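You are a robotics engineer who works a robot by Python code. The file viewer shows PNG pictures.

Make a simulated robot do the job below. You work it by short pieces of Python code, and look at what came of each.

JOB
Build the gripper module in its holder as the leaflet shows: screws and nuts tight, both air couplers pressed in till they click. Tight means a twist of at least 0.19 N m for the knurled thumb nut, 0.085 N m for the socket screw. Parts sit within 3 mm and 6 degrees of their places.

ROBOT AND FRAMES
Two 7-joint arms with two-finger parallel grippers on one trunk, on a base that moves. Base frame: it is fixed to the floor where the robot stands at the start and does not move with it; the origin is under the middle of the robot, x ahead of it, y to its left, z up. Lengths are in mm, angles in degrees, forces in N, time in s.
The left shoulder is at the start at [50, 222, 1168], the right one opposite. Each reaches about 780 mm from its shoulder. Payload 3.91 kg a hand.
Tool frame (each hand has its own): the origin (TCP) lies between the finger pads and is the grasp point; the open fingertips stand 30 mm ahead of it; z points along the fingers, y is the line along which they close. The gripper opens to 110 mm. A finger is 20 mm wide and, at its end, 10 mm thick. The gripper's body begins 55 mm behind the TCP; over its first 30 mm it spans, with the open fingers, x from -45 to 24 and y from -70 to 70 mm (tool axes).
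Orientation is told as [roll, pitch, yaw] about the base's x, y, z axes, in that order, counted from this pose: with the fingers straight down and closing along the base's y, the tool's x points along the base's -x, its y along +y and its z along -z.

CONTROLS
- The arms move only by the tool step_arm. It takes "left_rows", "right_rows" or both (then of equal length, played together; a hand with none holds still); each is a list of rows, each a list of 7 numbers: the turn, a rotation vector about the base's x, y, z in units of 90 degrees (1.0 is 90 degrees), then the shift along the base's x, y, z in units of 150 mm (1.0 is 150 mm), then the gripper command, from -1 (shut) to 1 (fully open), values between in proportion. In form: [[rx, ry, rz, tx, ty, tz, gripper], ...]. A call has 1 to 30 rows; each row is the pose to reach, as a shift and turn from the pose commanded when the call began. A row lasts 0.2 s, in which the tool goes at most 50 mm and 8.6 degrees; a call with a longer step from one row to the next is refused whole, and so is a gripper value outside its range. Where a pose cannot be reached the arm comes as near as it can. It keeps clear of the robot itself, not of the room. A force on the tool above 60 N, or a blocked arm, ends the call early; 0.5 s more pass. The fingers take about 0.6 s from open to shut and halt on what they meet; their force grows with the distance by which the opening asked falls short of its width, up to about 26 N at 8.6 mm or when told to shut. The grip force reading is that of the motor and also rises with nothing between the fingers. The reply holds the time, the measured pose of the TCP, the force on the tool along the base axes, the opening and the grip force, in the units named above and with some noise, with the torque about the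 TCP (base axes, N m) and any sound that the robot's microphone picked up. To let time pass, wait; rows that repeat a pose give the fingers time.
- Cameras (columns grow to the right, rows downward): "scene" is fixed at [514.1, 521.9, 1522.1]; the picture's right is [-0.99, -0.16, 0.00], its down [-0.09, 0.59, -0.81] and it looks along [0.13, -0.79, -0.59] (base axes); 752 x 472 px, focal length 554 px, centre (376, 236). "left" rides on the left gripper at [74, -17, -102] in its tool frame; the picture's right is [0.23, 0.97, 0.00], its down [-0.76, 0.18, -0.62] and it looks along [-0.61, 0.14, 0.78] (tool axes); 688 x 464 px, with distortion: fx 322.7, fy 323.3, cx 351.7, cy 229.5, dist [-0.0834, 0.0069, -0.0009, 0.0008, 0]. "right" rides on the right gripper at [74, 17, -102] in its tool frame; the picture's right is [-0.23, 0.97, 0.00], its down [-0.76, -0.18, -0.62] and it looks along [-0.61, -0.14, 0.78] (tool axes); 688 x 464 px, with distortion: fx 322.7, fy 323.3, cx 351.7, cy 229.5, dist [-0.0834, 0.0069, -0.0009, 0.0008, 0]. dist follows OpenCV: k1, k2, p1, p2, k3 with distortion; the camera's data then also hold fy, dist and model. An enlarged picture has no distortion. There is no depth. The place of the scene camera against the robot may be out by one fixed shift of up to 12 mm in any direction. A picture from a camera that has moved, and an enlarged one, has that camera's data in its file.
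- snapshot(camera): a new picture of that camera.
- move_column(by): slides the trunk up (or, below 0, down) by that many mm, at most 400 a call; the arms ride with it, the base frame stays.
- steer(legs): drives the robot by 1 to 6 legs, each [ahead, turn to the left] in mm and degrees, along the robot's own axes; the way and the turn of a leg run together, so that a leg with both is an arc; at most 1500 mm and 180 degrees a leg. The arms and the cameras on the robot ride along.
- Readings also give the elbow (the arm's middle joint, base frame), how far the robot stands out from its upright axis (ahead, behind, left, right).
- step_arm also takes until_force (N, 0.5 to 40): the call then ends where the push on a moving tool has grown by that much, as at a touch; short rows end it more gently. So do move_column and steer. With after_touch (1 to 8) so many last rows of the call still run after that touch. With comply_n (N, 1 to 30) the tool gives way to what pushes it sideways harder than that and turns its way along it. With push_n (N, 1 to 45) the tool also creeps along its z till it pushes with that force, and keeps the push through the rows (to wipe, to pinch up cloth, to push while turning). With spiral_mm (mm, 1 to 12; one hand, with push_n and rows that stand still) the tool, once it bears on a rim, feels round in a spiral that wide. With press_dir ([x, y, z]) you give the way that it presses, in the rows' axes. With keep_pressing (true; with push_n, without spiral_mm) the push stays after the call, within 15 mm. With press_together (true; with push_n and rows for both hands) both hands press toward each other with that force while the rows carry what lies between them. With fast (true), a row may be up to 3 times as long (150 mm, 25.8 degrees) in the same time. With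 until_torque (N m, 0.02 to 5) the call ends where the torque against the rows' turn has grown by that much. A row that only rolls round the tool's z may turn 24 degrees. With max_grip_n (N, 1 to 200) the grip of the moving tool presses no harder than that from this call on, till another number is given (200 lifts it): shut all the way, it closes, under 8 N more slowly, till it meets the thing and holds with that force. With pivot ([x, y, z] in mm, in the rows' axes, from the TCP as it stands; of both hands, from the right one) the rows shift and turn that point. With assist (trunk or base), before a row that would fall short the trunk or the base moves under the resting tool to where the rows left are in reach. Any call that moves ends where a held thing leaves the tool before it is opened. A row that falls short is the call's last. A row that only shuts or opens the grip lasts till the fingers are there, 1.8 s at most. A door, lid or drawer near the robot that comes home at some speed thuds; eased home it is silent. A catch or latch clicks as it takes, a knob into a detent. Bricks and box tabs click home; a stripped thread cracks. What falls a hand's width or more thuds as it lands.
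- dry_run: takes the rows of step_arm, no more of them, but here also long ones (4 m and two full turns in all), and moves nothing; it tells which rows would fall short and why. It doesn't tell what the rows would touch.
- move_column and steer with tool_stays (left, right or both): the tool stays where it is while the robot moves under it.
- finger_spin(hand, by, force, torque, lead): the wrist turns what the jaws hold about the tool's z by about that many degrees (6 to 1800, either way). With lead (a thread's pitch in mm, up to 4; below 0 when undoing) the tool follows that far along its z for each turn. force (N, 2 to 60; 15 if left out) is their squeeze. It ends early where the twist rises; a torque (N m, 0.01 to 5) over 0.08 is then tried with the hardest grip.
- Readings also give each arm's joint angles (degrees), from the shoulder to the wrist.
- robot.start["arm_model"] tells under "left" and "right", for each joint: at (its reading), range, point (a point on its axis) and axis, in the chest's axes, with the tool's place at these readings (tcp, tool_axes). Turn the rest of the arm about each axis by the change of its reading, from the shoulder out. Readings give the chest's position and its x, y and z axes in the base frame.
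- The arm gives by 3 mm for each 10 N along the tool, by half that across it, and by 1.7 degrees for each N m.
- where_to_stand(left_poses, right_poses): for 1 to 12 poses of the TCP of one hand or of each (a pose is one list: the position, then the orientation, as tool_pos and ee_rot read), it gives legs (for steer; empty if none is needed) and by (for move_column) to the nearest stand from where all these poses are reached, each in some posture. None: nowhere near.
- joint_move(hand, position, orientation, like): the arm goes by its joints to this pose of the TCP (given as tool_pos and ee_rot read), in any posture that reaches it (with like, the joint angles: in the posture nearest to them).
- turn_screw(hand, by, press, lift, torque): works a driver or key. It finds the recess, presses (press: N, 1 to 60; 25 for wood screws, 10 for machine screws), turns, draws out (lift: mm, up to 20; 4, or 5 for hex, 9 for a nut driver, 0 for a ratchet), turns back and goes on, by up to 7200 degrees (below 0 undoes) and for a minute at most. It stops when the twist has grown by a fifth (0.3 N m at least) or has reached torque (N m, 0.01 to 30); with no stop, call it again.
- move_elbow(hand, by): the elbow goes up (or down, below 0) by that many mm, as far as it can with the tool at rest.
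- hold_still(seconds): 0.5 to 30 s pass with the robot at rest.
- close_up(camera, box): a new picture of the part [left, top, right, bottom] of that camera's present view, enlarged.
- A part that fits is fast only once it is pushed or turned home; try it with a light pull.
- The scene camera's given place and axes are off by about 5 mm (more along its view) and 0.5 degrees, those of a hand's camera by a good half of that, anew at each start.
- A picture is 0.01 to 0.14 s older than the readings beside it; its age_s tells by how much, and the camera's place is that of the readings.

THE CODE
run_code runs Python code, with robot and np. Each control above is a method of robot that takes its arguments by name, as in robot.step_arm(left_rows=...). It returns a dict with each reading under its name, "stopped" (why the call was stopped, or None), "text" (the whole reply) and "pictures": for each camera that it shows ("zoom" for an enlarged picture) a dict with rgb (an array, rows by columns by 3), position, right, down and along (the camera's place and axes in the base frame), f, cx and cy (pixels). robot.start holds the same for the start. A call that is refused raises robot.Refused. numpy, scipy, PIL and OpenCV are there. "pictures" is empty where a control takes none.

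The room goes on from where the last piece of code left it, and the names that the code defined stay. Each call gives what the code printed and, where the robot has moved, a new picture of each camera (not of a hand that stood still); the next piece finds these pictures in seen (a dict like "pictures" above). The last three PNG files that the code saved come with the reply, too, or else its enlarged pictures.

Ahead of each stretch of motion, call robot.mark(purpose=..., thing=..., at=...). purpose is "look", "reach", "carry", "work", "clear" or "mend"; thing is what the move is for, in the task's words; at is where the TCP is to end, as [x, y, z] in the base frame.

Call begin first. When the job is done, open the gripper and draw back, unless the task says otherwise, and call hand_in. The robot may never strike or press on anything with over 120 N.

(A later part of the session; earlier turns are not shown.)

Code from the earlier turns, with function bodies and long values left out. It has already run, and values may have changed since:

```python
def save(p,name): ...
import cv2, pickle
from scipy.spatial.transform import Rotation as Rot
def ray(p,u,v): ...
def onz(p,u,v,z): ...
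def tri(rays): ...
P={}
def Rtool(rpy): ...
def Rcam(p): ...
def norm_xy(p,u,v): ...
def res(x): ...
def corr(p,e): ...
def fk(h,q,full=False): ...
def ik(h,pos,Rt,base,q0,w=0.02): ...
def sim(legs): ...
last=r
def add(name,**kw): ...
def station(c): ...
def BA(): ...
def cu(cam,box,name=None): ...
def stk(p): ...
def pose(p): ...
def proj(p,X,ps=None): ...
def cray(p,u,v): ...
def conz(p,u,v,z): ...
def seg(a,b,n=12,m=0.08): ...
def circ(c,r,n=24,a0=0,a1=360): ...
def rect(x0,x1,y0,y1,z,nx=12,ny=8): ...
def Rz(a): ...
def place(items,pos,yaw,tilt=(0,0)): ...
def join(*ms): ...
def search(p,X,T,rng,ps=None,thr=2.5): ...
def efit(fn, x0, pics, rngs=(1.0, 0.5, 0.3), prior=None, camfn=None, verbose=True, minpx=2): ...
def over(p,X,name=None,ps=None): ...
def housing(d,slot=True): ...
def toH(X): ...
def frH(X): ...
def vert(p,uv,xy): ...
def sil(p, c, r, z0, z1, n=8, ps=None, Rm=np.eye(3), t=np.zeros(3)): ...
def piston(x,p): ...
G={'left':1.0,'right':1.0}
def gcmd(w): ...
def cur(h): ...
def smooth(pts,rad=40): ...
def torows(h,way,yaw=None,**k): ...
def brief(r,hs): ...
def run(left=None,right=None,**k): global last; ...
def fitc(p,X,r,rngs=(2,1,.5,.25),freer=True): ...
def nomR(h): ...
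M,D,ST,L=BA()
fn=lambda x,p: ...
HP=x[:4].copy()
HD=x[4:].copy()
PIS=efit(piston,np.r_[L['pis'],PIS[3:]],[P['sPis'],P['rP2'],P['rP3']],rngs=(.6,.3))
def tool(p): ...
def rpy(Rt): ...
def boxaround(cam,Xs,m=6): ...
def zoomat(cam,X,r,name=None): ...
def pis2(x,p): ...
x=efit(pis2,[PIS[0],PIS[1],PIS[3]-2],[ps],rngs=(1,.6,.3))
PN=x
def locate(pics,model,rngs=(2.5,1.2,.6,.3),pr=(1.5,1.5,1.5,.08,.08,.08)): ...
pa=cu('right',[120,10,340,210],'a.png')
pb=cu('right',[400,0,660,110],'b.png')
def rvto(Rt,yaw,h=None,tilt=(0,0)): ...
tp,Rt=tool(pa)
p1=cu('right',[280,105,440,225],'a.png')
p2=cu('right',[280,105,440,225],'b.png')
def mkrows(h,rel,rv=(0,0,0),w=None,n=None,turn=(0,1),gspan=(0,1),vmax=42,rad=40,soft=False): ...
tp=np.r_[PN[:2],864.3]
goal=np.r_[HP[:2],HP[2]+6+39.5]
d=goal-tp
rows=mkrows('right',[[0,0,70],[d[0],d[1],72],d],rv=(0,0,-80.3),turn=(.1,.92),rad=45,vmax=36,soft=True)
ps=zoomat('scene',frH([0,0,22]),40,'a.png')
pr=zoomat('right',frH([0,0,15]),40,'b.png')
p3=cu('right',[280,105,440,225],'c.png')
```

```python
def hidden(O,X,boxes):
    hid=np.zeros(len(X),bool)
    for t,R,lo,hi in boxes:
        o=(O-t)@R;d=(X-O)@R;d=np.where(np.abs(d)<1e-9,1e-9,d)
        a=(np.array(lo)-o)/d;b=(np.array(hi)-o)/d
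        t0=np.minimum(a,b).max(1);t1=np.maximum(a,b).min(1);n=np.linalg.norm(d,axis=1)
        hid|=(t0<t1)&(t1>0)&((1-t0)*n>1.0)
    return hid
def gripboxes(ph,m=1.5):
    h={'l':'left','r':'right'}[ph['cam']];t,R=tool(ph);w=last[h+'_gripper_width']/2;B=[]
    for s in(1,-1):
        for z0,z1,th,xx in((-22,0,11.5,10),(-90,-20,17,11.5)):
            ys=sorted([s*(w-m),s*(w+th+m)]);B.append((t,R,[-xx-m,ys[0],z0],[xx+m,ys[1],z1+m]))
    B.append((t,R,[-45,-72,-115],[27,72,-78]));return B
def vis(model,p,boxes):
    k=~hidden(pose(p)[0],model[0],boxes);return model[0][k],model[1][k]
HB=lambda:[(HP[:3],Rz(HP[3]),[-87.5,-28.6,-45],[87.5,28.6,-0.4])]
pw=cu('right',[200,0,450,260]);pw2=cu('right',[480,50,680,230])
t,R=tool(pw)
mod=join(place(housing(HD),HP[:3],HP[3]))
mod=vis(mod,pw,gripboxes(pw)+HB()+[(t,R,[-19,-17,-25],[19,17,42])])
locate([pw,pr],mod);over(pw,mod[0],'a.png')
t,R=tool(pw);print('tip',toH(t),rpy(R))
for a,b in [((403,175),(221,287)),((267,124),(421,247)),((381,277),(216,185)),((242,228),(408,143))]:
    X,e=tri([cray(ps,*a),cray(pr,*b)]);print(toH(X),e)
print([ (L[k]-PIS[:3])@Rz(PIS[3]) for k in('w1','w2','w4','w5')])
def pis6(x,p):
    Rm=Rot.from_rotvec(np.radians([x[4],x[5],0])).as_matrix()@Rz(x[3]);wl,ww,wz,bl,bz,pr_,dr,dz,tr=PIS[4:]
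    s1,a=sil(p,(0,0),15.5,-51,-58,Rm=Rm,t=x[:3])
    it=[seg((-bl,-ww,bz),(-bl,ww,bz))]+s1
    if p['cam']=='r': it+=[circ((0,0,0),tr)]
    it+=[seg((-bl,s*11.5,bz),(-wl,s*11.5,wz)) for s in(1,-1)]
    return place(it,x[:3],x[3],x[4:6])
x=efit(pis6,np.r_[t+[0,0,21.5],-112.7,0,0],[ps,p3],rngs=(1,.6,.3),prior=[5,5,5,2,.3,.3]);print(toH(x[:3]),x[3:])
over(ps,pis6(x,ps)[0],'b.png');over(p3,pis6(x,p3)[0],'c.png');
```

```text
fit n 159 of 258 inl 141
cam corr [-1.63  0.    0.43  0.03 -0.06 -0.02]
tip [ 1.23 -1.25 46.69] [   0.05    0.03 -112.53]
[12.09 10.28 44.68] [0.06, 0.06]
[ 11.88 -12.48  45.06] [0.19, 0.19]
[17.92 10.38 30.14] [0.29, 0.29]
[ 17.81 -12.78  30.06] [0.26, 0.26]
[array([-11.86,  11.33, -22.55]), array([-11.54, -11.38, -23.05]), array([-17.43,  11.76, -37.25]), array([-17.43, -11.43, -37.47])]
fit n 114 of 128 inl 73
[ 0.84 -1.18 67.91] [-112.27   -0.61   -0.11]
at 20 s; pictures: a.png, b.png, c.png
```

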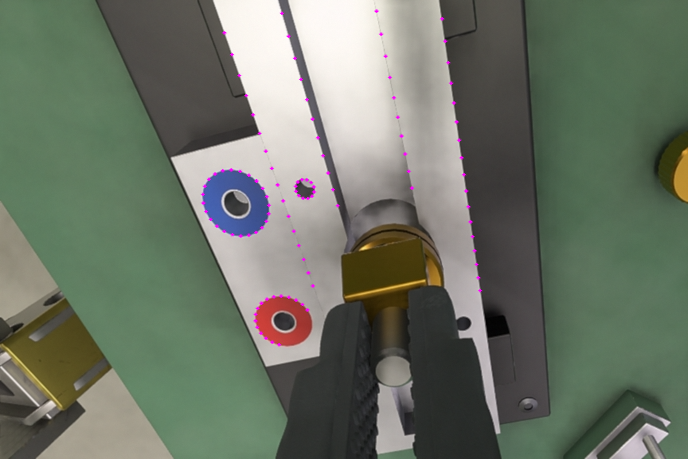

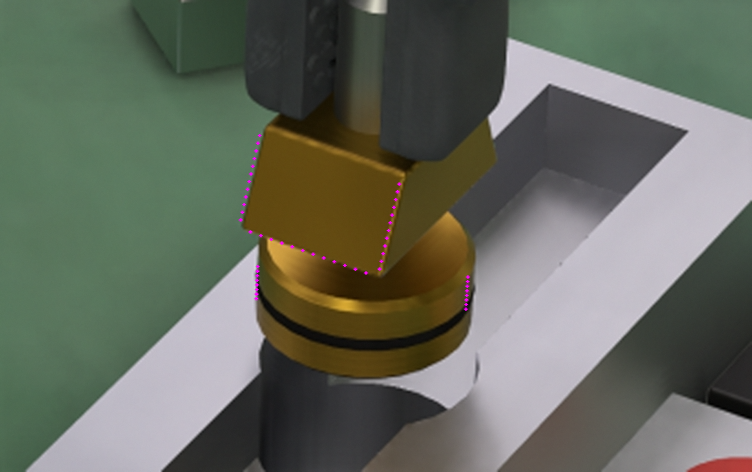

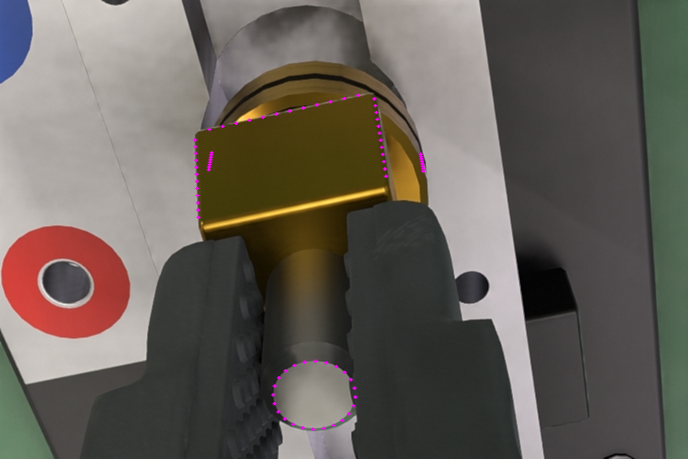

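```python
def Hv(v): return Rz(HP[3])@np.array(v,float)
def row(h,d=(0,0,0),rv=(0,0,0),w=None): return [float(v) for v in np.r_[np.array(rv)/90,np.array(d)/150,G[h] if w is None else gcmd(w)]]
c=Hv([-0.5,1.15,0])
rows=[row('right',c+[0,0,-z],rv=(0,0,-.2)) for z in(2,4.5,7,10,14,19,24,29,34,38,41,43,45,47,49)]
r=run(right=rows,until_force=5)
ps=zoomat('scene',frH([0,0,12]),40,'a.png');p3=cu('right',[280,105,440,225],'b.png')
def locH(h='right',extra=[],items=None,name=None,box=None):
    pw=cu(h,box or [170,0,530,260]);t,R=tool(pw)
    mod=place(items or housing(HD),HP[:3],HP[3])
    mod=vis(mod,pw,gripboxes(pw)+HB()+[(t,R,lo,hi) for lo,hi in extra]+OCC)
    locate([pw],mod)
    if name: over(pw,mod[0],name)
    t,R=tool(pw);print('tip in H',toH(t),rpy(R));return t,R
OCC=[]
t,R=locH(extra=[([-19,-17,-25],[19,17,42])],name='c.png')
```

```text
right t 21.8 pos [585.2, -356.2, 929.0] rot [0.1, -0.1, -113.2] F [0.8, -0.2, -1.8] T [0.01, 0.01, 0.02] w 11.1 gf 25.7 q [73.0, 26.1, -81.4, 111.6, -103.9, 96.4, 0.2]
   > right joints allow a turn about the tool's z of: [180.0, -170.0]
   > stopped in row 9 (right hand): the force on the tool changed by as much as was asked; the commanded pose now lies on the row's line, as far along as the tool got
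STOPPED stopped in row 9 (right hand): the force on the tool changed by as much as was asked; the commanded pose now lies on the row's line, as far along as the tool got
fit n 108 of 131 inl 96
cam corr [-0.5   0.15  0.43  0.01 -0.06 -0.  ]
tip in H [-0.79  0.29 23.58] [  -0.02    0.13 -113.05]
at 22 s; pictures: scene, right, a.png, b.png, c.png
```

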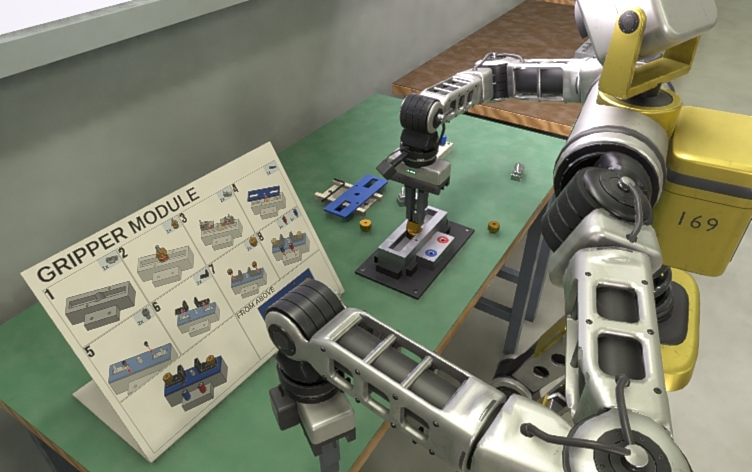

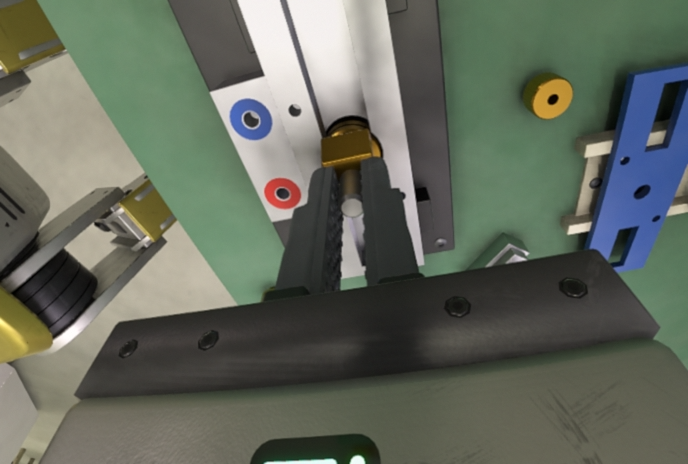

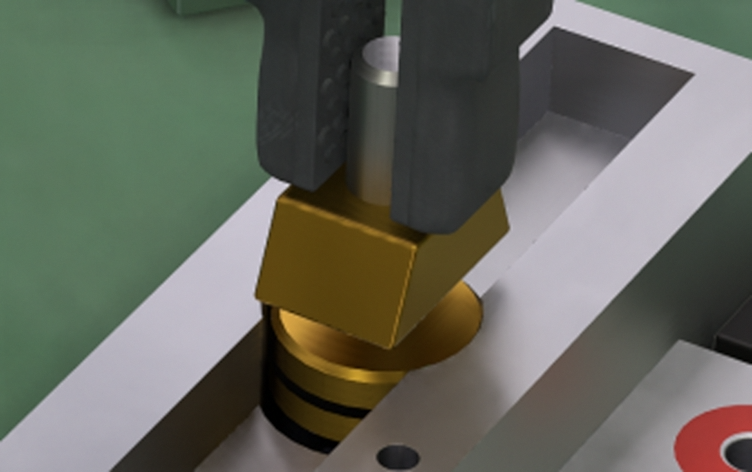

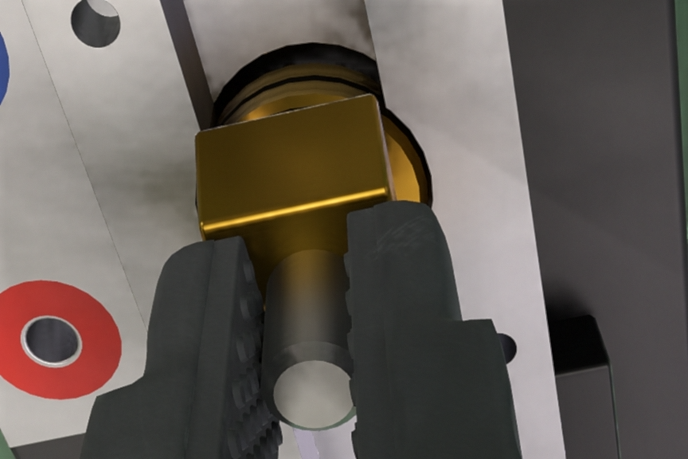

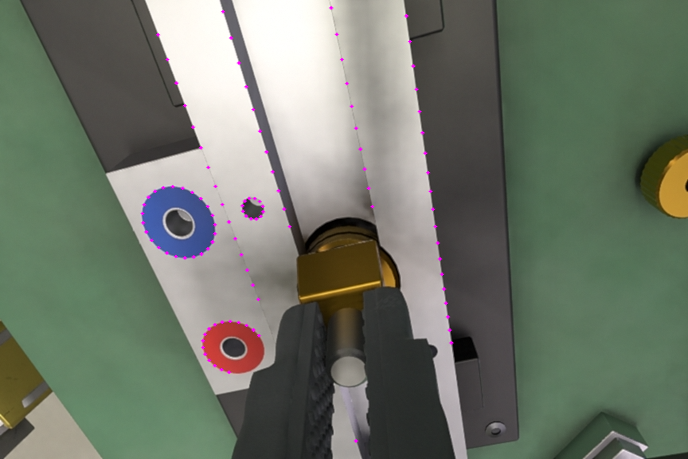

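```python
c=Hv([1.6,-0.35,0])
rows=[row('right',c+[0,0,-z],rv=(0,0,.25)) for z in(-.3,0.5,2,4,7,10,13,16,19,21,23,25,27)]
r=run(right=rows,until_force=5)
ps=zoomat('scene',frH([0,0,8]),40,'a.png');p3=cu('right',[280,105,440,225],'b.png')
t,R=locH(extra=[([-19,-17,-25],[19,17,22])])
```

```text
right t 24.9 pos [586.8, -355.9, 904.7] rot [0.0, 0.0, -112.6] F [-0.9, 0.1, 0.2] T [0.01, -0.04, -0.03] w 11.1 gf 26.2 q [71.0, 25.9, -83.4, 110.4, -106.7, 94.2, -0.9]
   > right joints allow a turn about the tool's z of: [180.0, -170.0]
   > stopped in row 13 (right hand): the force on the tool changed by as much as was asked; the commanded pose now lies on the row's line, as far along as the tool got
STOPPED stopped in row 13 (right hand): the force on the tool changed by as much as was asked; the commanded pose now lies on the row's line, as far along as the tool got
fit n 100 of 123 inl 90
cam corr [-1.64 -1.79  0.12  0.01 -0.07  0.  ]
tip in H [0.88 0.26 1.74] [  -0.01    0.07 -112.55]
at 25 s; pictures: scene, right, a.png, b.png
```

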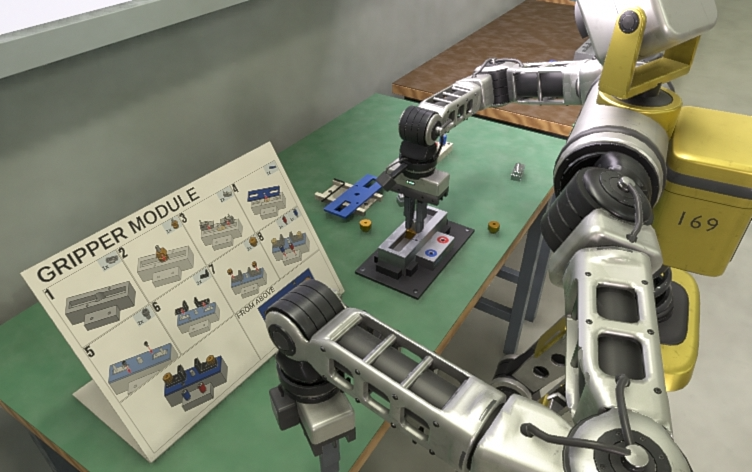

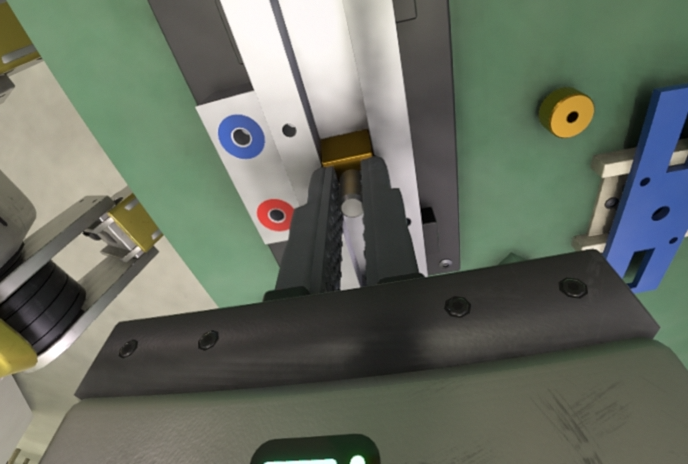

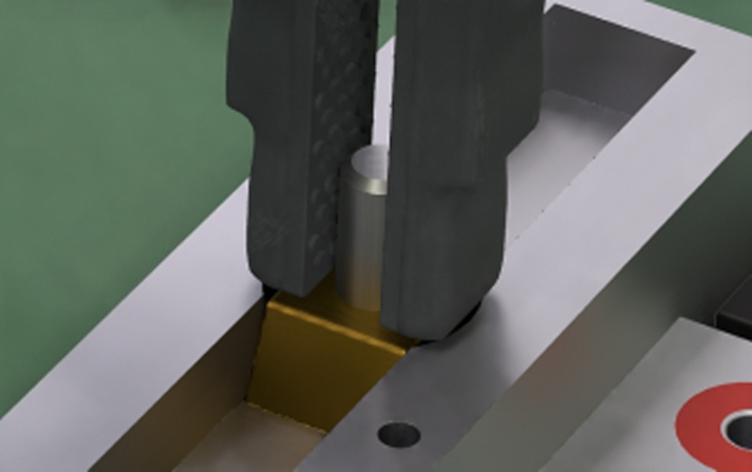

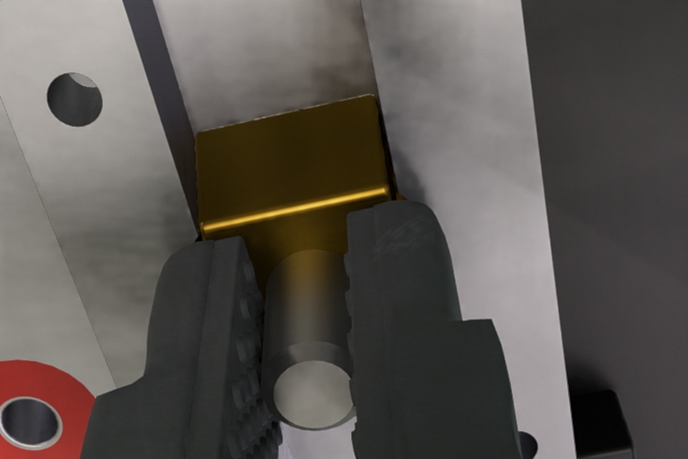

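```python
def slide_items(d):
    b0,b1,bw,bz,s0,s1,sw,sz,px,pz,pr_,tr=d
    return rect(b0,b1,-bw,bw,bz,14,8)+rect(s0,s1,-sw,sw,sz,10,6)+[circ((px,0,pz),pr_,12),circ((0,0,0),tr,12)]
for j in('j1','j2'):
    v=L[j+'tip']-L[j+'pin'];a=np.degrees(np.arctan2(v[1],v[0]));print(j,L[j+'tip'],a,np.linalg.norm(v[:2]),[(L[k]-L[j+'tip'])@Rz(a) for k in L if k.startswith(j+'c')])
print(tri([cray(P['sJ'],339,223),cray(P['rJ2'],529,248)]),tri([cray(P['sJ'],404,235),cray(P['rJ2'],490,143)]))
v=L['j2tip']-L['j2pin'];a2=np.degrees(np.arctan2(v[1],v[0]));v=L['j1tip']-L['j1pin'];a1=np.degrees(np.arctan2(v[1],v[0]))
print([(conz(P['rJ2'],*uv,845)-L['j2tip'])@Rz(a2) for uv in [(529,248),(490,143),(285,225),(328,324)]])
j1p=[P[k] for k in('sJ1','lJ2')];j2p=[P[k] for k in('sJ','rJ2','rJ')]
def fn(x,p):
    return place(slide_items(x[7:]),[x[0],x[1],x[6]],x[2]) if any(p is q for q in j1p) else place(slide_items(x[7:]),[x[3],x[4],x[6]],x[5])
x=efit(fn,np.r_[L['j1tip'][:2],a1,L['j2tip'][:2],a2,L['j1tip'][2],-51,9,11.5,-29,-25.5,7.5,8,-19,-20,-11.3,1.6,2.1],j1p+j2p,rngs=(1.2,.7,.4,.3));print(x)
J1=np.r_[x[0],x[1],x[6],x[2]];J2=np.r_[x[3],x[4],x[6],x[5]];SD=x[7:]
over(P['sJ1'],fn(x,P['sJ1'])[0],'a.png');over(P['rJ2'],fn(x,P['rJ2'])[0],'b.png');over(P['rJ'],fn(x,P['rJ'])[0],'c.png');
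```

```text
j1 [ 631.04 -523.22  863.91] 26.959968246211492 20.019665518982094 [array([-50.9 ,  11.68, -28.81]), array([-50.78, -11.48, -28.99]), array([  9.65,  11.46, -30.11])]
j2 [ 371.35 -679.    863.91] 78.44726200433692 19.86712679517787 [array([  9.65, -11.43, -28.91]), array([ 10.08,  11.58, -28.54]), array([-50.6 ,  11.48, -28.81]), array([-50.93, -11.46, -29.26])]
(array([ 380.02, -673.17,  843.75]), [0.09, 0.09]) (array([ 365.63, -669.94,  843.86]), [0.18, 0.18])
[array([  7.71,  -7.3 , -18.91]), array([  7.98,   7.31, -18.91]), array([-26.98,   7.29, -18.91]), array([-27.26,  -7.08, -18.91])]
fit n 479 of 500 inl 326
[ 630.74 -522.79   27.45  371.34 -678.75   78.47  864.41  -50.88    9.56   11.53  -29.2   -27.24    7.36    7.4   -20.28  -20.01  -11.42    1.51
    2.01]
at 25 s; pictures: a.png, b.png, c.png
```

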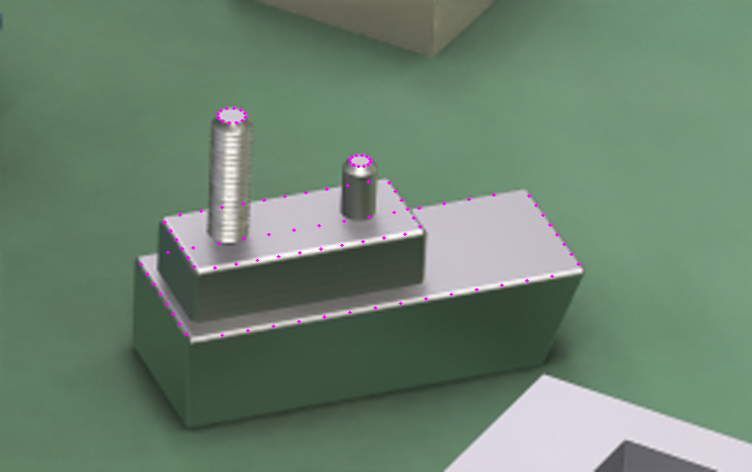

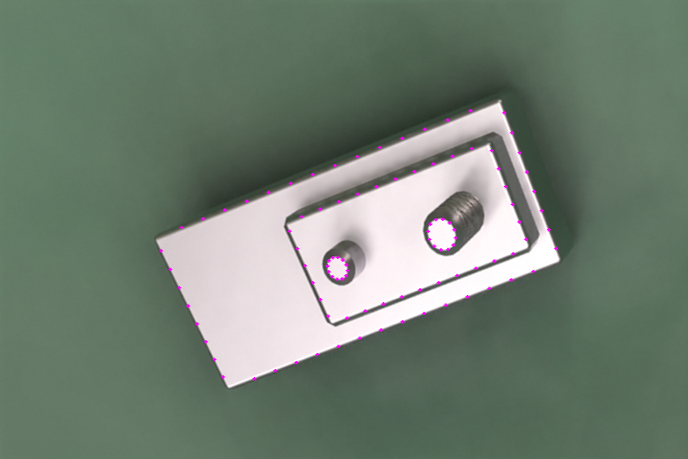

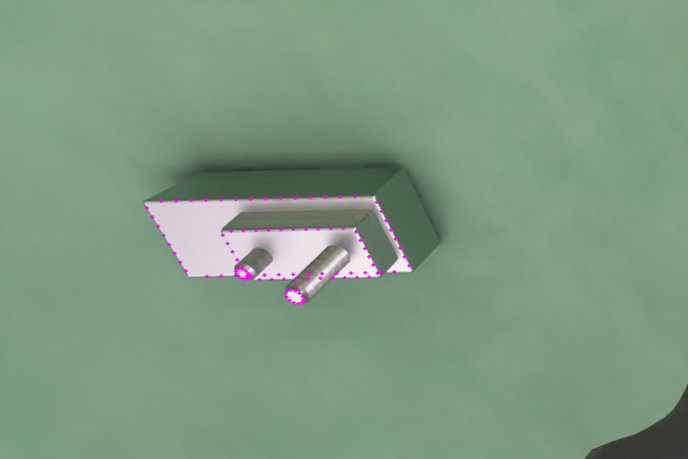

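```python
Hm=cv2.getPerspectiveTransform(np.float32([(184,286),(486,46),(546,162),(252,409)]),np.float32([(88,-29),(-88,-29),(-88,29),(88,29)]))
print(cv2.perspectiveTransform(np.float32([[(256,316),(483.5,131),(292,286.5),(451.5,157),(373.5,220.5),(346,306),(400.5,136),(323,226),(351,274),(396,168),(422,216)]]),Hm)[0])
def cover_items(d):
    hl,hw,w0,w1,ww,cr,hr=d
    return rect(-hl,hl,-hw,hw,0,30,12)+rect(w0,w1,-ww,ww,0,10,5)+rect(-w1,-w0,-ww,ww,0,10,5)+[circ((0,0,0),cr),circ((30,21,0),hr,16),circ((-30,-21,0),hr,16)]
v=L['covN']-L['covF'];a=np.degrees(np.arctan2(v[1],v[0])-np.arctan2(21,30));print(a,L['covC'])
print([(conz(P['sA'],*uv,L['covC'][2])-L['covC'])@Rz(a) for uv in [(245,302),(285,319),(324,237),(364,251)]])
fn=lambda x,p:place(cover_items(x[4:]),x[:3],x[3])
x=efit(fn,np.r_[L['covC'],a,88,29,35,77,8.5,7,3.3],[P[k] for k in('sA','lC2','rC3')],rngs=(2,1,.5,.3));print(x);CV=x[:4].copy();CD=x[4:].copy()
over(P['sA'],fn(x,0)[0],'a.png');
```

```text
[[ 66.96  -0.3 ]
 [-67.31   0.01]
 [ 46.72  -0.32]
 [-47.43  -0.04]
 [ -0.36  -0.12]
 [ 29.49  20.98]
 [-30.36 -21.44]
 [ 21.39 -12.08]
 [ 20.53  11.66]
 [-21.33 -11.74]
 [-21.57  11.9 ]]
67.3296212434583 [ 733.65 -515.34  840.05]
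[array([79.92, -8.15,  0.  ]), array([80.95,  8.42,  0.  ]), array([34.74, -8.49,  0.  ]), array([34.62,  7.49,  0.  ])]
fit n 439 of 600 inl 420
[ 733.78 -515.3   839.99   67.24   87.97   29.01   34.08   79.9     8.5     6.21    3.29]
at 25 s; pictures: a.png
```

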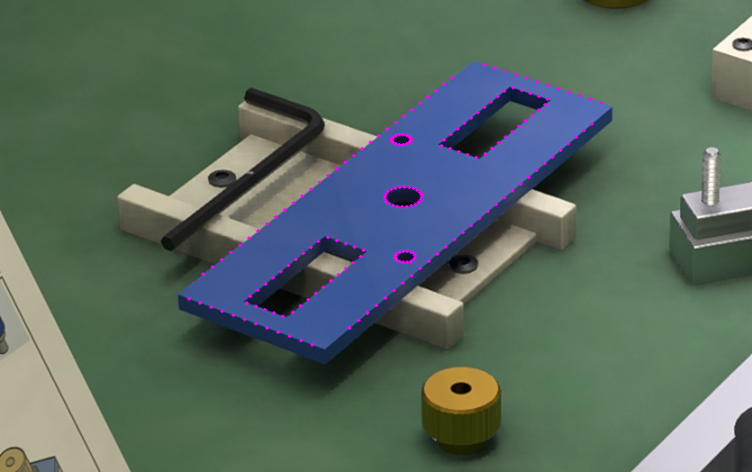

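```python
g1=J1[:3]+Rz(J1[3])@[-15,0,-29.2+1.8]
d=g1+[0,0,36]-t
print(robot.dry_run(right_rows=mkrows('right',[[0,0,45],[d[0],d[1],45],d],rv=(0,0,140),turn=(.1,.92)))['text'])
robot.mark(purpose='clear',thing='piston',at=[586,-357,945])
r=run(right=[row('right',w=30)])
robot.mark(purpose='reach',thing='slide',at=list(g1+[0,0,30]))
rows=mkrows('right',[[0,0,48],[d[0],d[1],40],d],rv=(0,0,J1[3]-180-rpy(R)[2]),turn=(.12,.9),rad=25,vmax=36)
r=run(right=rows)
ps=zoomat('scene',frH([0,0,8]),40,'a.png');pj=zoomat('right',g1+[0,0,8],38,'b.png')
```

```text
every row is in reach
right t 25.5 pos [586.8, -355.9, 904.7] rot [0.0, 0.0, -112.6] F [0.0, -0.4, 0.3] T [-0.04, -0.03, -0.02] w 30.3 gf 0.0 q [71.0, 25.9, -83.4, 110.4, -106.7, 94.2, -0.9]
   > left_mean force: [0.03, 0.1, 0.29]
   > right_mean force: [0.05, -0.01, 0.12]
   > right joints allow a turn about the tool's z of: [180.0, -170.0]
right t 27.7 pos [615.5, -529.8, 901.7] rot [-0.1, -0.1, -152.6] F [-0.5, 0.1, -0.4] T [-0.01, -0.01, -0.02] w 30.3 gf 0.0 q [68.6, 47.0, -76.2, 101.4, -104.5, 90.8, 8.7]
   > right joints allow a turn about the tool's z of: [170.0, -180.0]
at 28 s; pictures: scene, right, a.png, b.png
```

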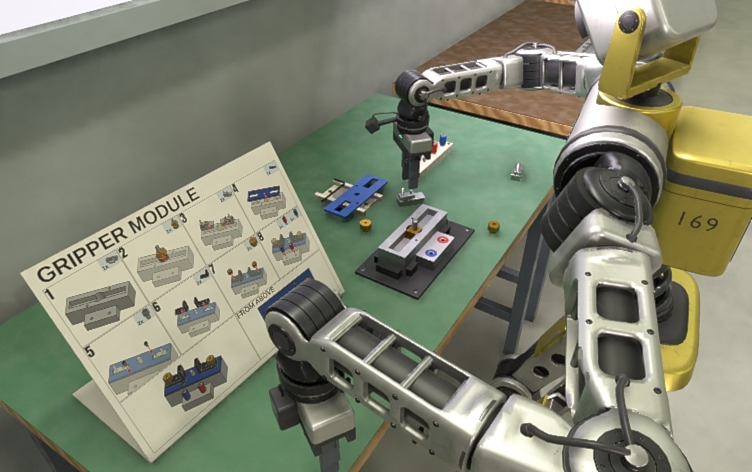

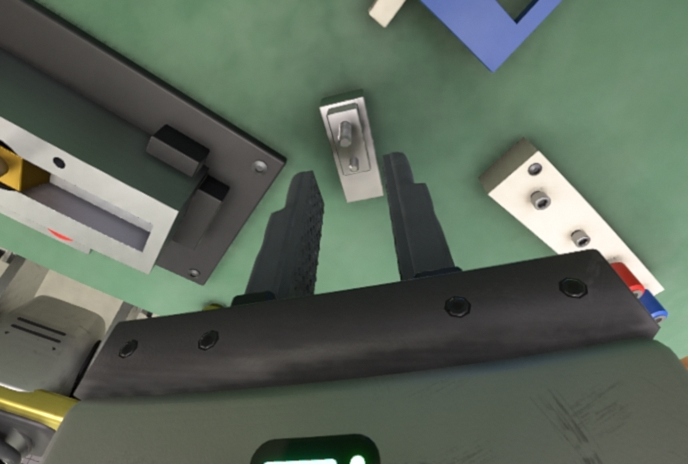

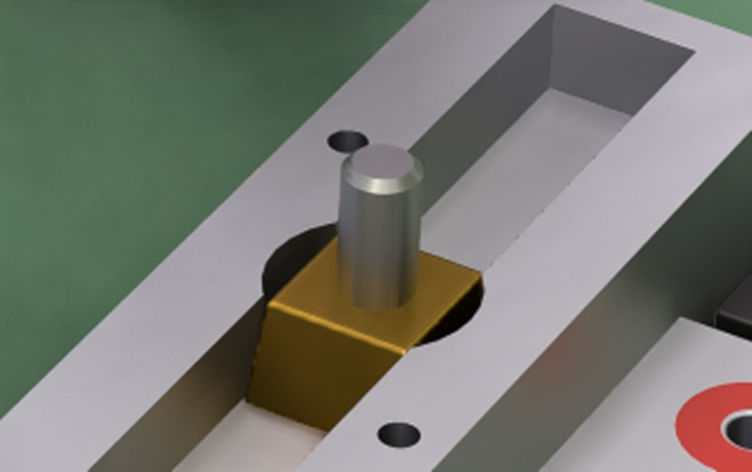

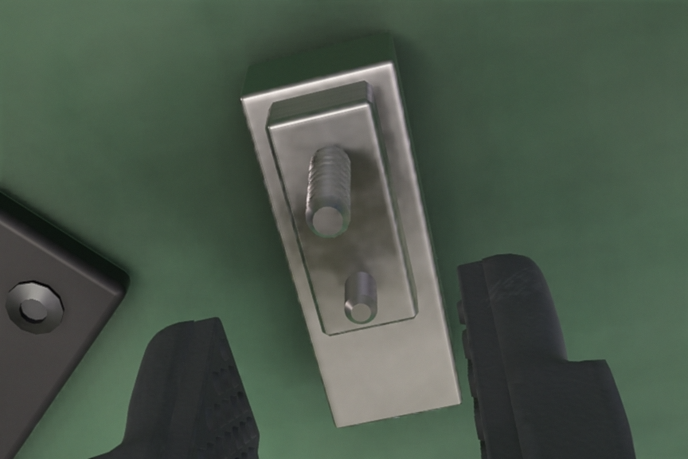

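```python
def locate(pics,models,rngs=(2.5,1.2,.6,.3),pr=(1.5,1.5,1.5,.08,.08,.08)):
    k=stk(pics[0]);ST.pop(k,None);O,R=pose(pics[0])
    if not isinstance(models,list): models=[models]*len(pics)
    mm={id(p):m for p,m in zip(pics,models)}
    cf=lambda x:(O+x[:3],Rot.from_rotvec(np.radians(x[3:6])).as_matrix()@R)
    x=efit(lambda x,p:mm[id(p)],np.zeros(6),pics,rngs=rngs,prior=pr,camfn=cf);ST[k]=cf(x);print('cam corr',x);return x
ph=cu('right',[0,110,260,290]);pc=cu('right',[390,0,620,150])
mh=vis(place(housing(HD)[:6]+housing(HD)[8:],HP[:3],HP[3]),ph,HB());mc=place(cover_items(CD),CV[:3],CV[3]);mj=place(slide_items(SD),J1[:3],J1[3])
locate([ph,pc,pj],[mh,mc,mj]);over(pj,mj[0],'a.png');over(ph,mh[0],'b.png')
t,R=tool(pj);print(t,rpy(R),g1-t)
print(efit(lambda x,p:place(slide_items(SD),x[:3],x[3]),J1,[pj,P['sJ1']],rngs=(.6,.3)),J1)
```

```text
fit n 216 of 488 inl 189
cam corr [-0.54  0.21 -0.73 -0.02 -0.01 -0.02]
[ 616.44 -529.95  872.23] [  -0.09    0.22 -152.5 ] [  0.99   0.25 -35.22]
fit n 191 of 200 inl 150
[ 630.69 -522.82  864.36   27.48] [ 630.74 -522.79  864.41   27.45]
at 28 s; pictures: a.png, b.png
```

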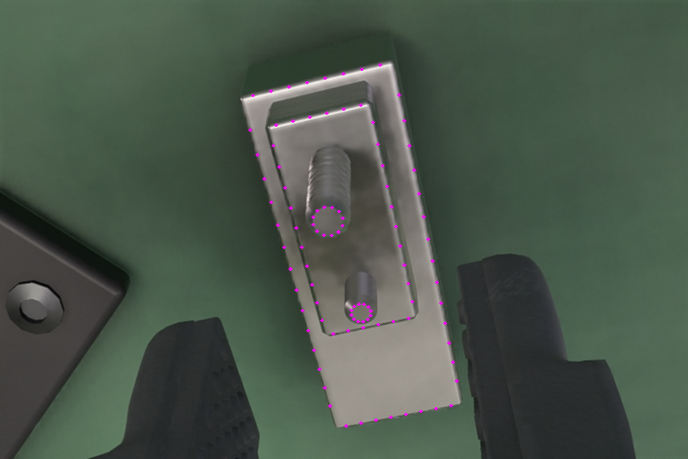

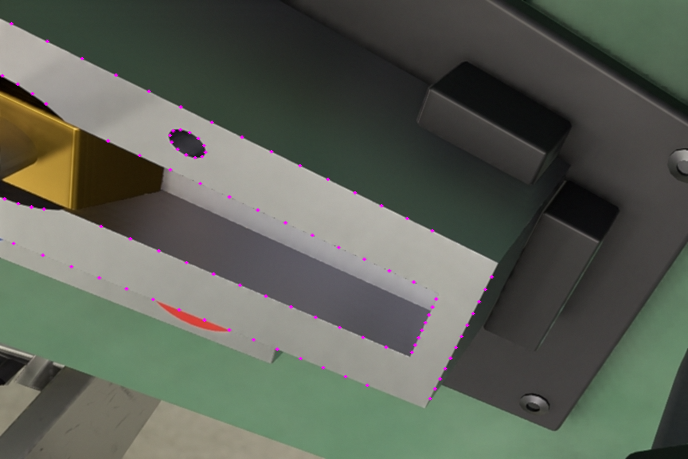

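```python
def descend_grip(h,d,rv=(0,0,0),vmax=22):
    d=np.array(d,float)
    rows=mkrows(h,[d*[1,1,.35],d],rv=rv,turn=(0,.5),vmax=vmax,n=max(3,int(np.ceil(np.linalg.norm(d)/vmax+1.1))))
    rows+=[rows[-1][:6]+[-1.0]]*2
    return run(**{h:rows})
r=descend_grip('right',g1-t)
ph=cu('right',[0,110,260,290]);pc=cu('right',[390,0,620,150]);pj=cu('right',[270,90,450,210],'a.png');ps=zoomat('scene',g1,35,'b.png')
locate([ph,pc],[mh,mc]);t,R=tool(pj);print(t,rpy(R),g1-t)
def fitpart(items,x0,pics,ph,rngs=(1.5,.8,.4,.3),tiltp=.3,boxes=[],names=()):
    x0=np.r_[x0,0,0][:6];m0=place(items,x0[:3],x0[3],x0[4:6]);B=(gripboxes(ph,1) if ph is not None else [])+boxes
    ks={id(p):~hidden(pose(p)[0],m0[0],B) for p in pics}
    def fn(x,p):
        X,T=place(items,x[:3],x[3],x[4:6]);return X[ks[id(p)]],T[ks[id(p)]]
    x=efit(fn,x0,pics,rngs=rngs,prior=[5,5,5,3,tiltp,tiltp])
    for p,n in zip(pics,names): over(p,fn(x,p)[0],n)
    return x
x=fitpart(slide_items(SD),J1,[pj,ps],pj,names=('a.png','b.png'));print(x,J1);REL=(x[:3]-t)@R;print(REL)
```

```text
right t 29.4 pos [617.5, -529.7, 867.3] rot [-0.1, -0.1, -152.5] F [-0.6, 0.5, -0.4] T [0.02, -0.01, 0.0] w 15.5 gf 25.4 q [65.3, 45.9, -77.9, 99.0, -107.7, 86.7, 7.7]
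   > left_mean force: [-0.1, -0.06, 0.03]
   > right_mean force: [-0.21, 0.63, -0.33]
   > right joints allow a turn about the tool's z of: [170.0, -180.0]
fit n 79 of 388 inl 67
cam corr [-1.7  -0.8  -0.98 -0.02 -0.01  0.06]
[ 617.79 -529.72  837.35] [  -0.07    0.16 -152.46] [-0.36  0.01 -0.34]
fit n 93 of 113 inl 72
[ 630.56 -522.95  864.28   27.03   -0.03    0.01] [ 630.74 -522.79  864.41   27.45]
[ 14.53  -0.13 -26.89]
at 29 s; pictures: scene, right, a.png, b.png
```

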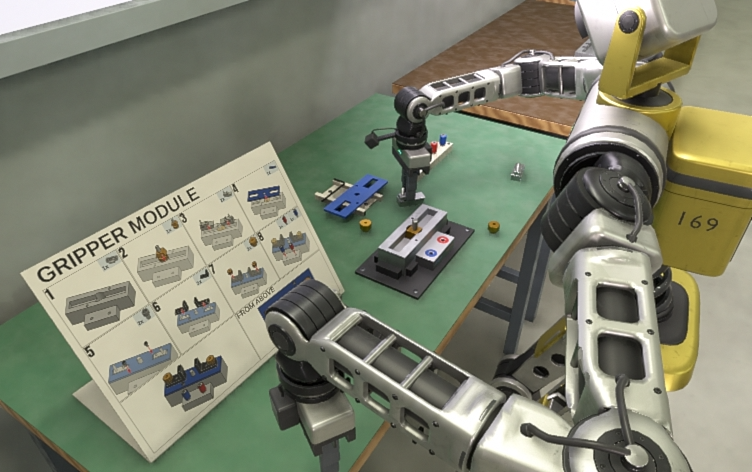

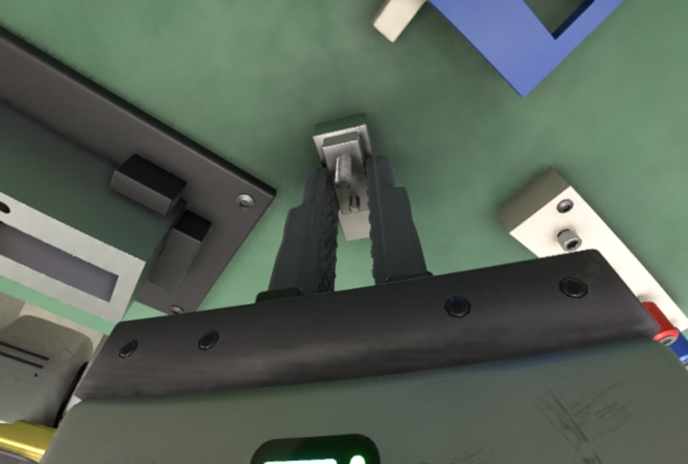

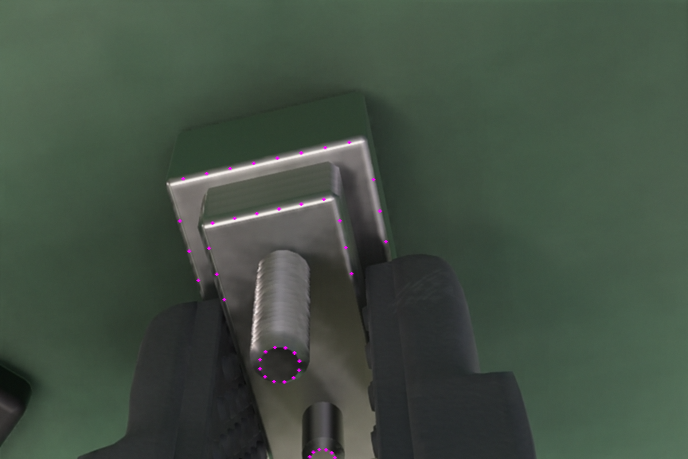

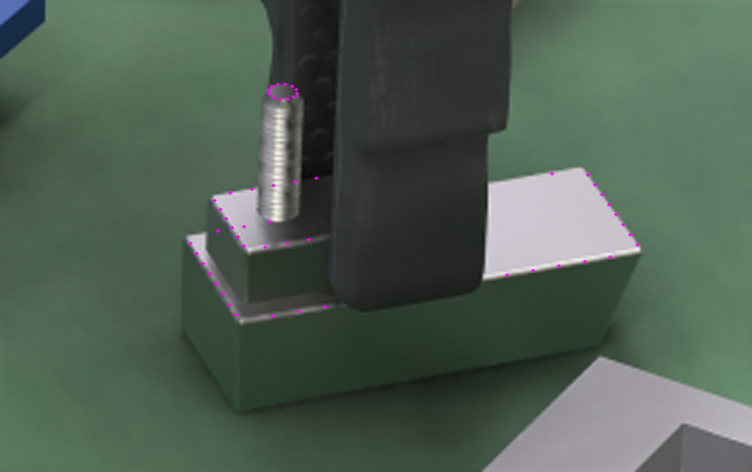

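```python
goal=frH([67-14.5,0,5+17.7]);d=goal-t
robot.mark(purpose='carry',thing='slide',at=list(goal+[0,0,30-21]))
rows=mkrows('right',[[0,0,88],[d[0],d[1],92],d],rv=(0,0,HP[3]-27.3),turn=(.15,.88),rad=40,vmax=32,soft=True)
r=run(right=rows)
if not r['stopped']:
    OCC=[(HP[:3],Rz(HP[3]),[-18,-12,-16],[18,12,0]),(HP[:3],Rz(HP[3]),[-7,-7,0],[7,7,24])]
    t,R=locH(extra=[([-38,-13,-28],[26,13,19])],name='c.png')
    pj=cu('right',[260,105,460,245]);ps=zoomat('scene',t,40)
    x=fitpart(slide_items(SD),np.r_[t+R@REL,rpy(R)[2]+180],[pj,ps],pj,names=('a.png','b.png'));print(toH(x[:3]),x[3:],(x[:3]-t)@R)
```

```text
right t 32.7 pos [604.7, -306.4, 926.1] rot [0.3, -0.1, -112.8] F [-0.8, -0.9, -2.6] T [0.01, 0.0, 0.0] w 15.5 gf 25.8 q [73.4, 15.7, -82.1, 103.5, -105.1, 96.9, 2.1]
   > right joints allow a turn about the tool's z of: [170.0, -170.0]
fit n 43 of 43 inl 43
cam corr [-1.41 -0.54 -0.01  0.01 -0.01 -0.03]
tip in H [52.4   0.99 22.15] [   0.14    0.   -112.7 ]
fit n 98 of 98 inl 68
[67.02  1.16 49.23] [67.19 -0.28 -0.03] [ 14.63  -0.09 -27.08]
at 33 s; pictures: scene, right, c.png, a.png, b.png
```

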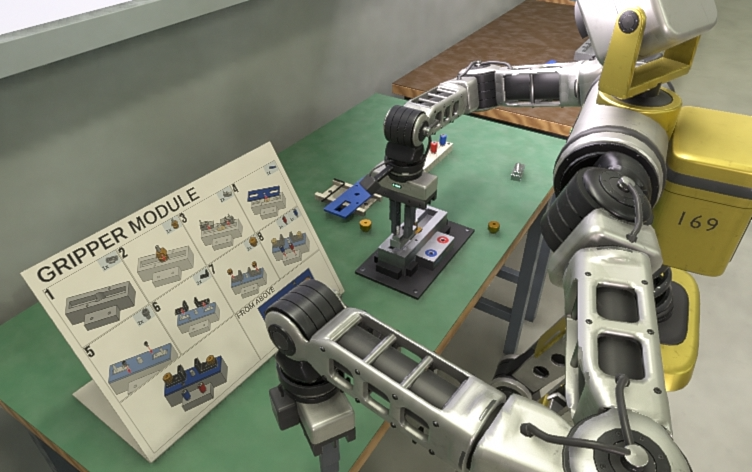

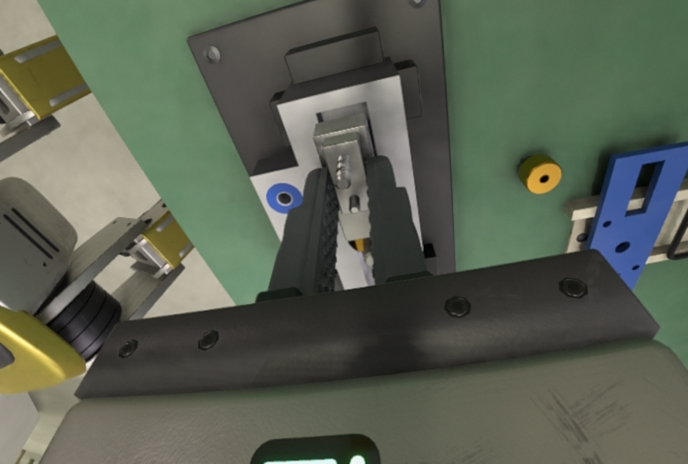

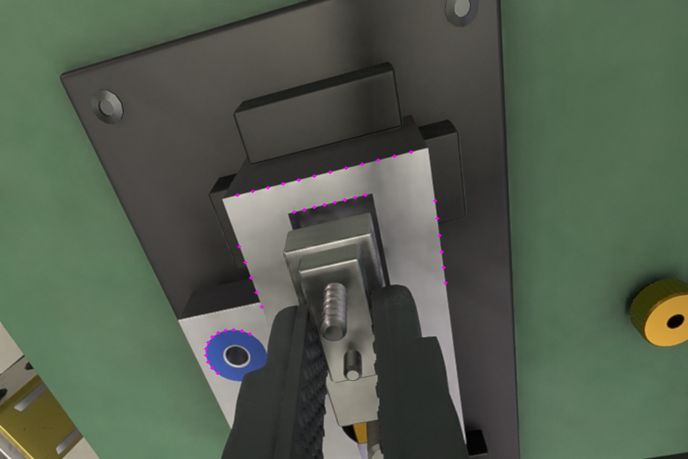

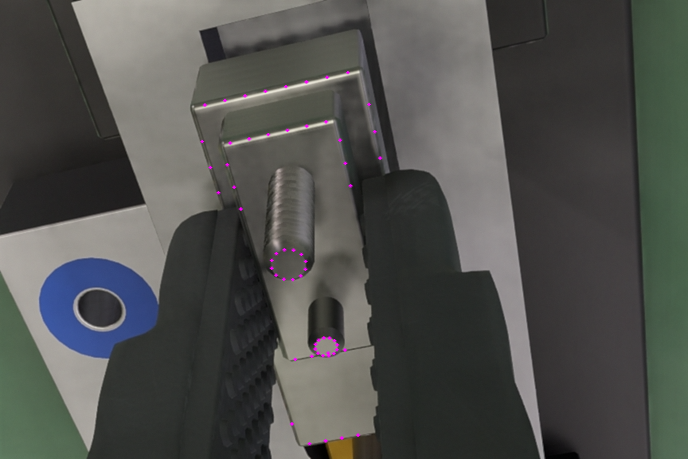

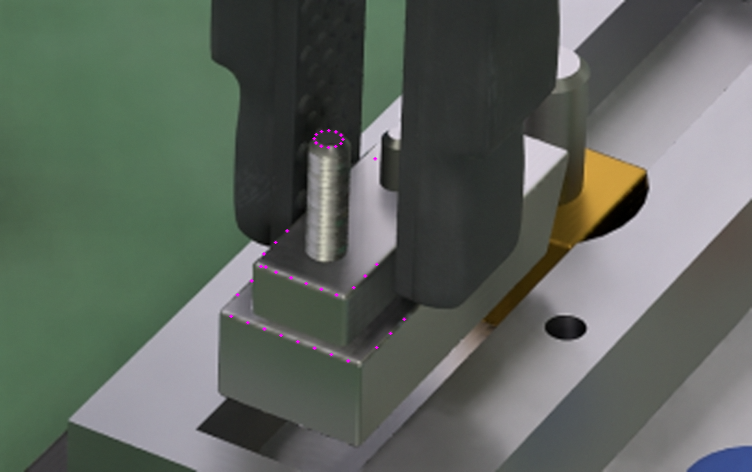

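```python
c=Hv([0,-1.05,0])
rows=[row('right',c+[0,0,-z]) for z in(1,2.5,4,6,9,13,16,18.5,20,21.5,23,24.5)]
r=run(right=rows,until_force=4)
t,R=locH(extra=[([-38,-13,-28],[26,13,3])])
pj=cu('right',[260,105,460,245]);ps=zoomat('scene',t,40)
x=fitpart(slide_items(SD),np.r_[t+R@REL,rpy(R)[2]+180],[pj,ps],pj,names=('a.png','b.png'));print(toH(x[:3]),x[3:],(x[:3]-t)@R)
```

```text
right t 35.2 pos [607.2, -308.1, 908.8] rot [0.2, -0.1, -112.9] F [-0.8, 1.0, -2.6] T [0.03, 0.03, -0.03] w 15.5 gf 25.7 q [71.8, 15.7, -83.6, 102.4, -107.0, 95.0, 1.2]
   > right joints allow a turn about the tool's z of: [180.0, -170.0]
   > stopped in row 10 (right hand): the force on the tool changed by as much as was asked; the commanded pose now lies on the row's line, as far along as the tool got
STOPPED stopped in row 10 (right hand): the force on the tool changed by as much as was asked; the commanded pose now lies on the row's line, as far along as the tool got
fit n 38 of 38 inl 38
cam corr [-0.97 -1.1  -0.2   0.01 -0.02 -0.02]
tip in H [52.58 -0.49  4.37] [   0.07    0.02 -112.65]
fit n 96 of 98 inl 58
[67.35 -0.38 31.78] [67.31 -0.21  0.09] [ 14.78  -0.06 -27.41]
at 35 s; pictures: scene, right, a.png, b.png
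```

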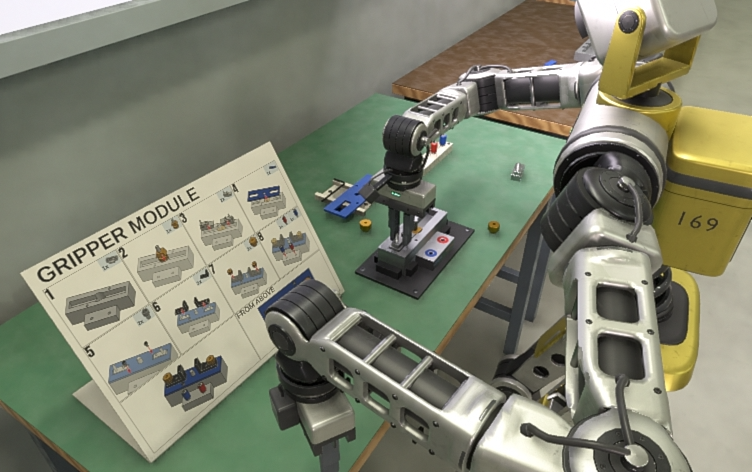

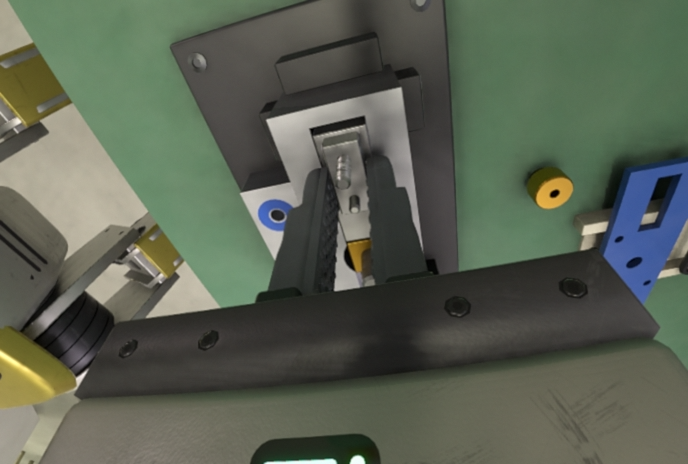

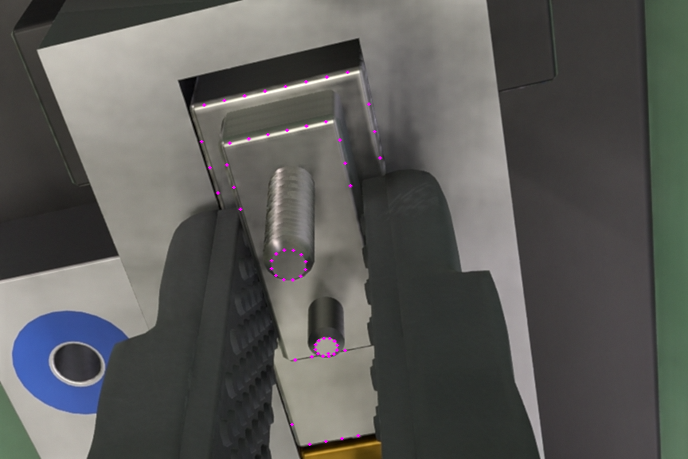

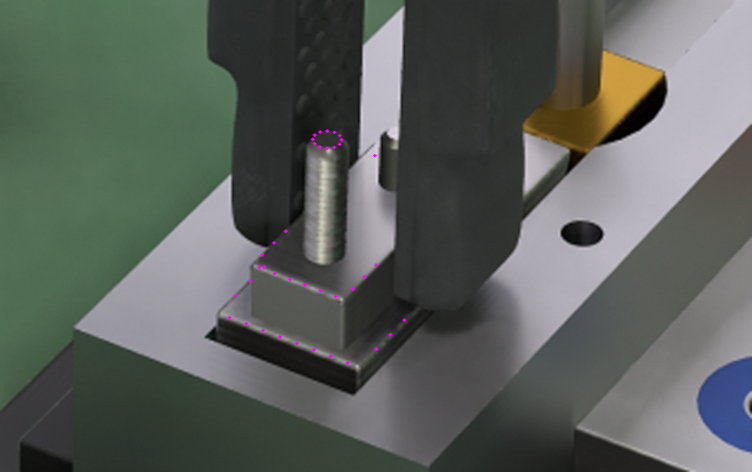

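```python
c=Hv([-0.2,0.35,0])
rows=[row('right',c+[0,0,-z]) for z in(1,2,3,3.8,4.6,5.4,6)]
r=run(right=rows,until_force=6)
t,R=locH(extra=[([-38,-13,-28],[26,13,3])])
pj=cu('right',[260,105,460,245]);ps=zoomat('scene',t,40)
x=fitpart(slide_items(SD),np.r_[t+R@REL,rpy(R)[2]+180],[pj,ps],pj,names=('a.png','b.png'));print(toH(x[:3]),x[3:],(x[:3]-t)@R)
```

```text
right t 37.2 pos [607.3, -307.4, 905.4] rot [0.3, -0.1, -112.9] F [-0.4, 0.3, -3.0] T [-0.01, 0.03, -0.01] w 15.5 gf 25.7 q [71.6, 15.7, -83.8, 102.2, -107.3, 94.7, 1.2]
   > right joints allow a turn about the tool's z of: [180.0, -170.0]
   > stopped in row 7 (right hand): the force on the tool changed by as much as was asked; the commanded pose now lies on the row's line, as far along as the tool got
STOPPED stopped in row 7 (right hand): the force on the tool changed by as much as was asked; the commanded pose now lies on the row's line, as far along as the tool got
fit n 38 of 38 inl 38
cam corr [-0.78 -0.27 -0.91  0.   -0.01  0.02]
tip in H [52.92 -0.47  1.35] [   0.13    0.01 -112.75]
fit n 97 of 98 inl 63
[67.57 -0.33 28.49] [67.24 -0.23  0.05] [ 14.65  -0.08 -27.14]
at 37 s; pictures: scene, right, a.png, b.png
```

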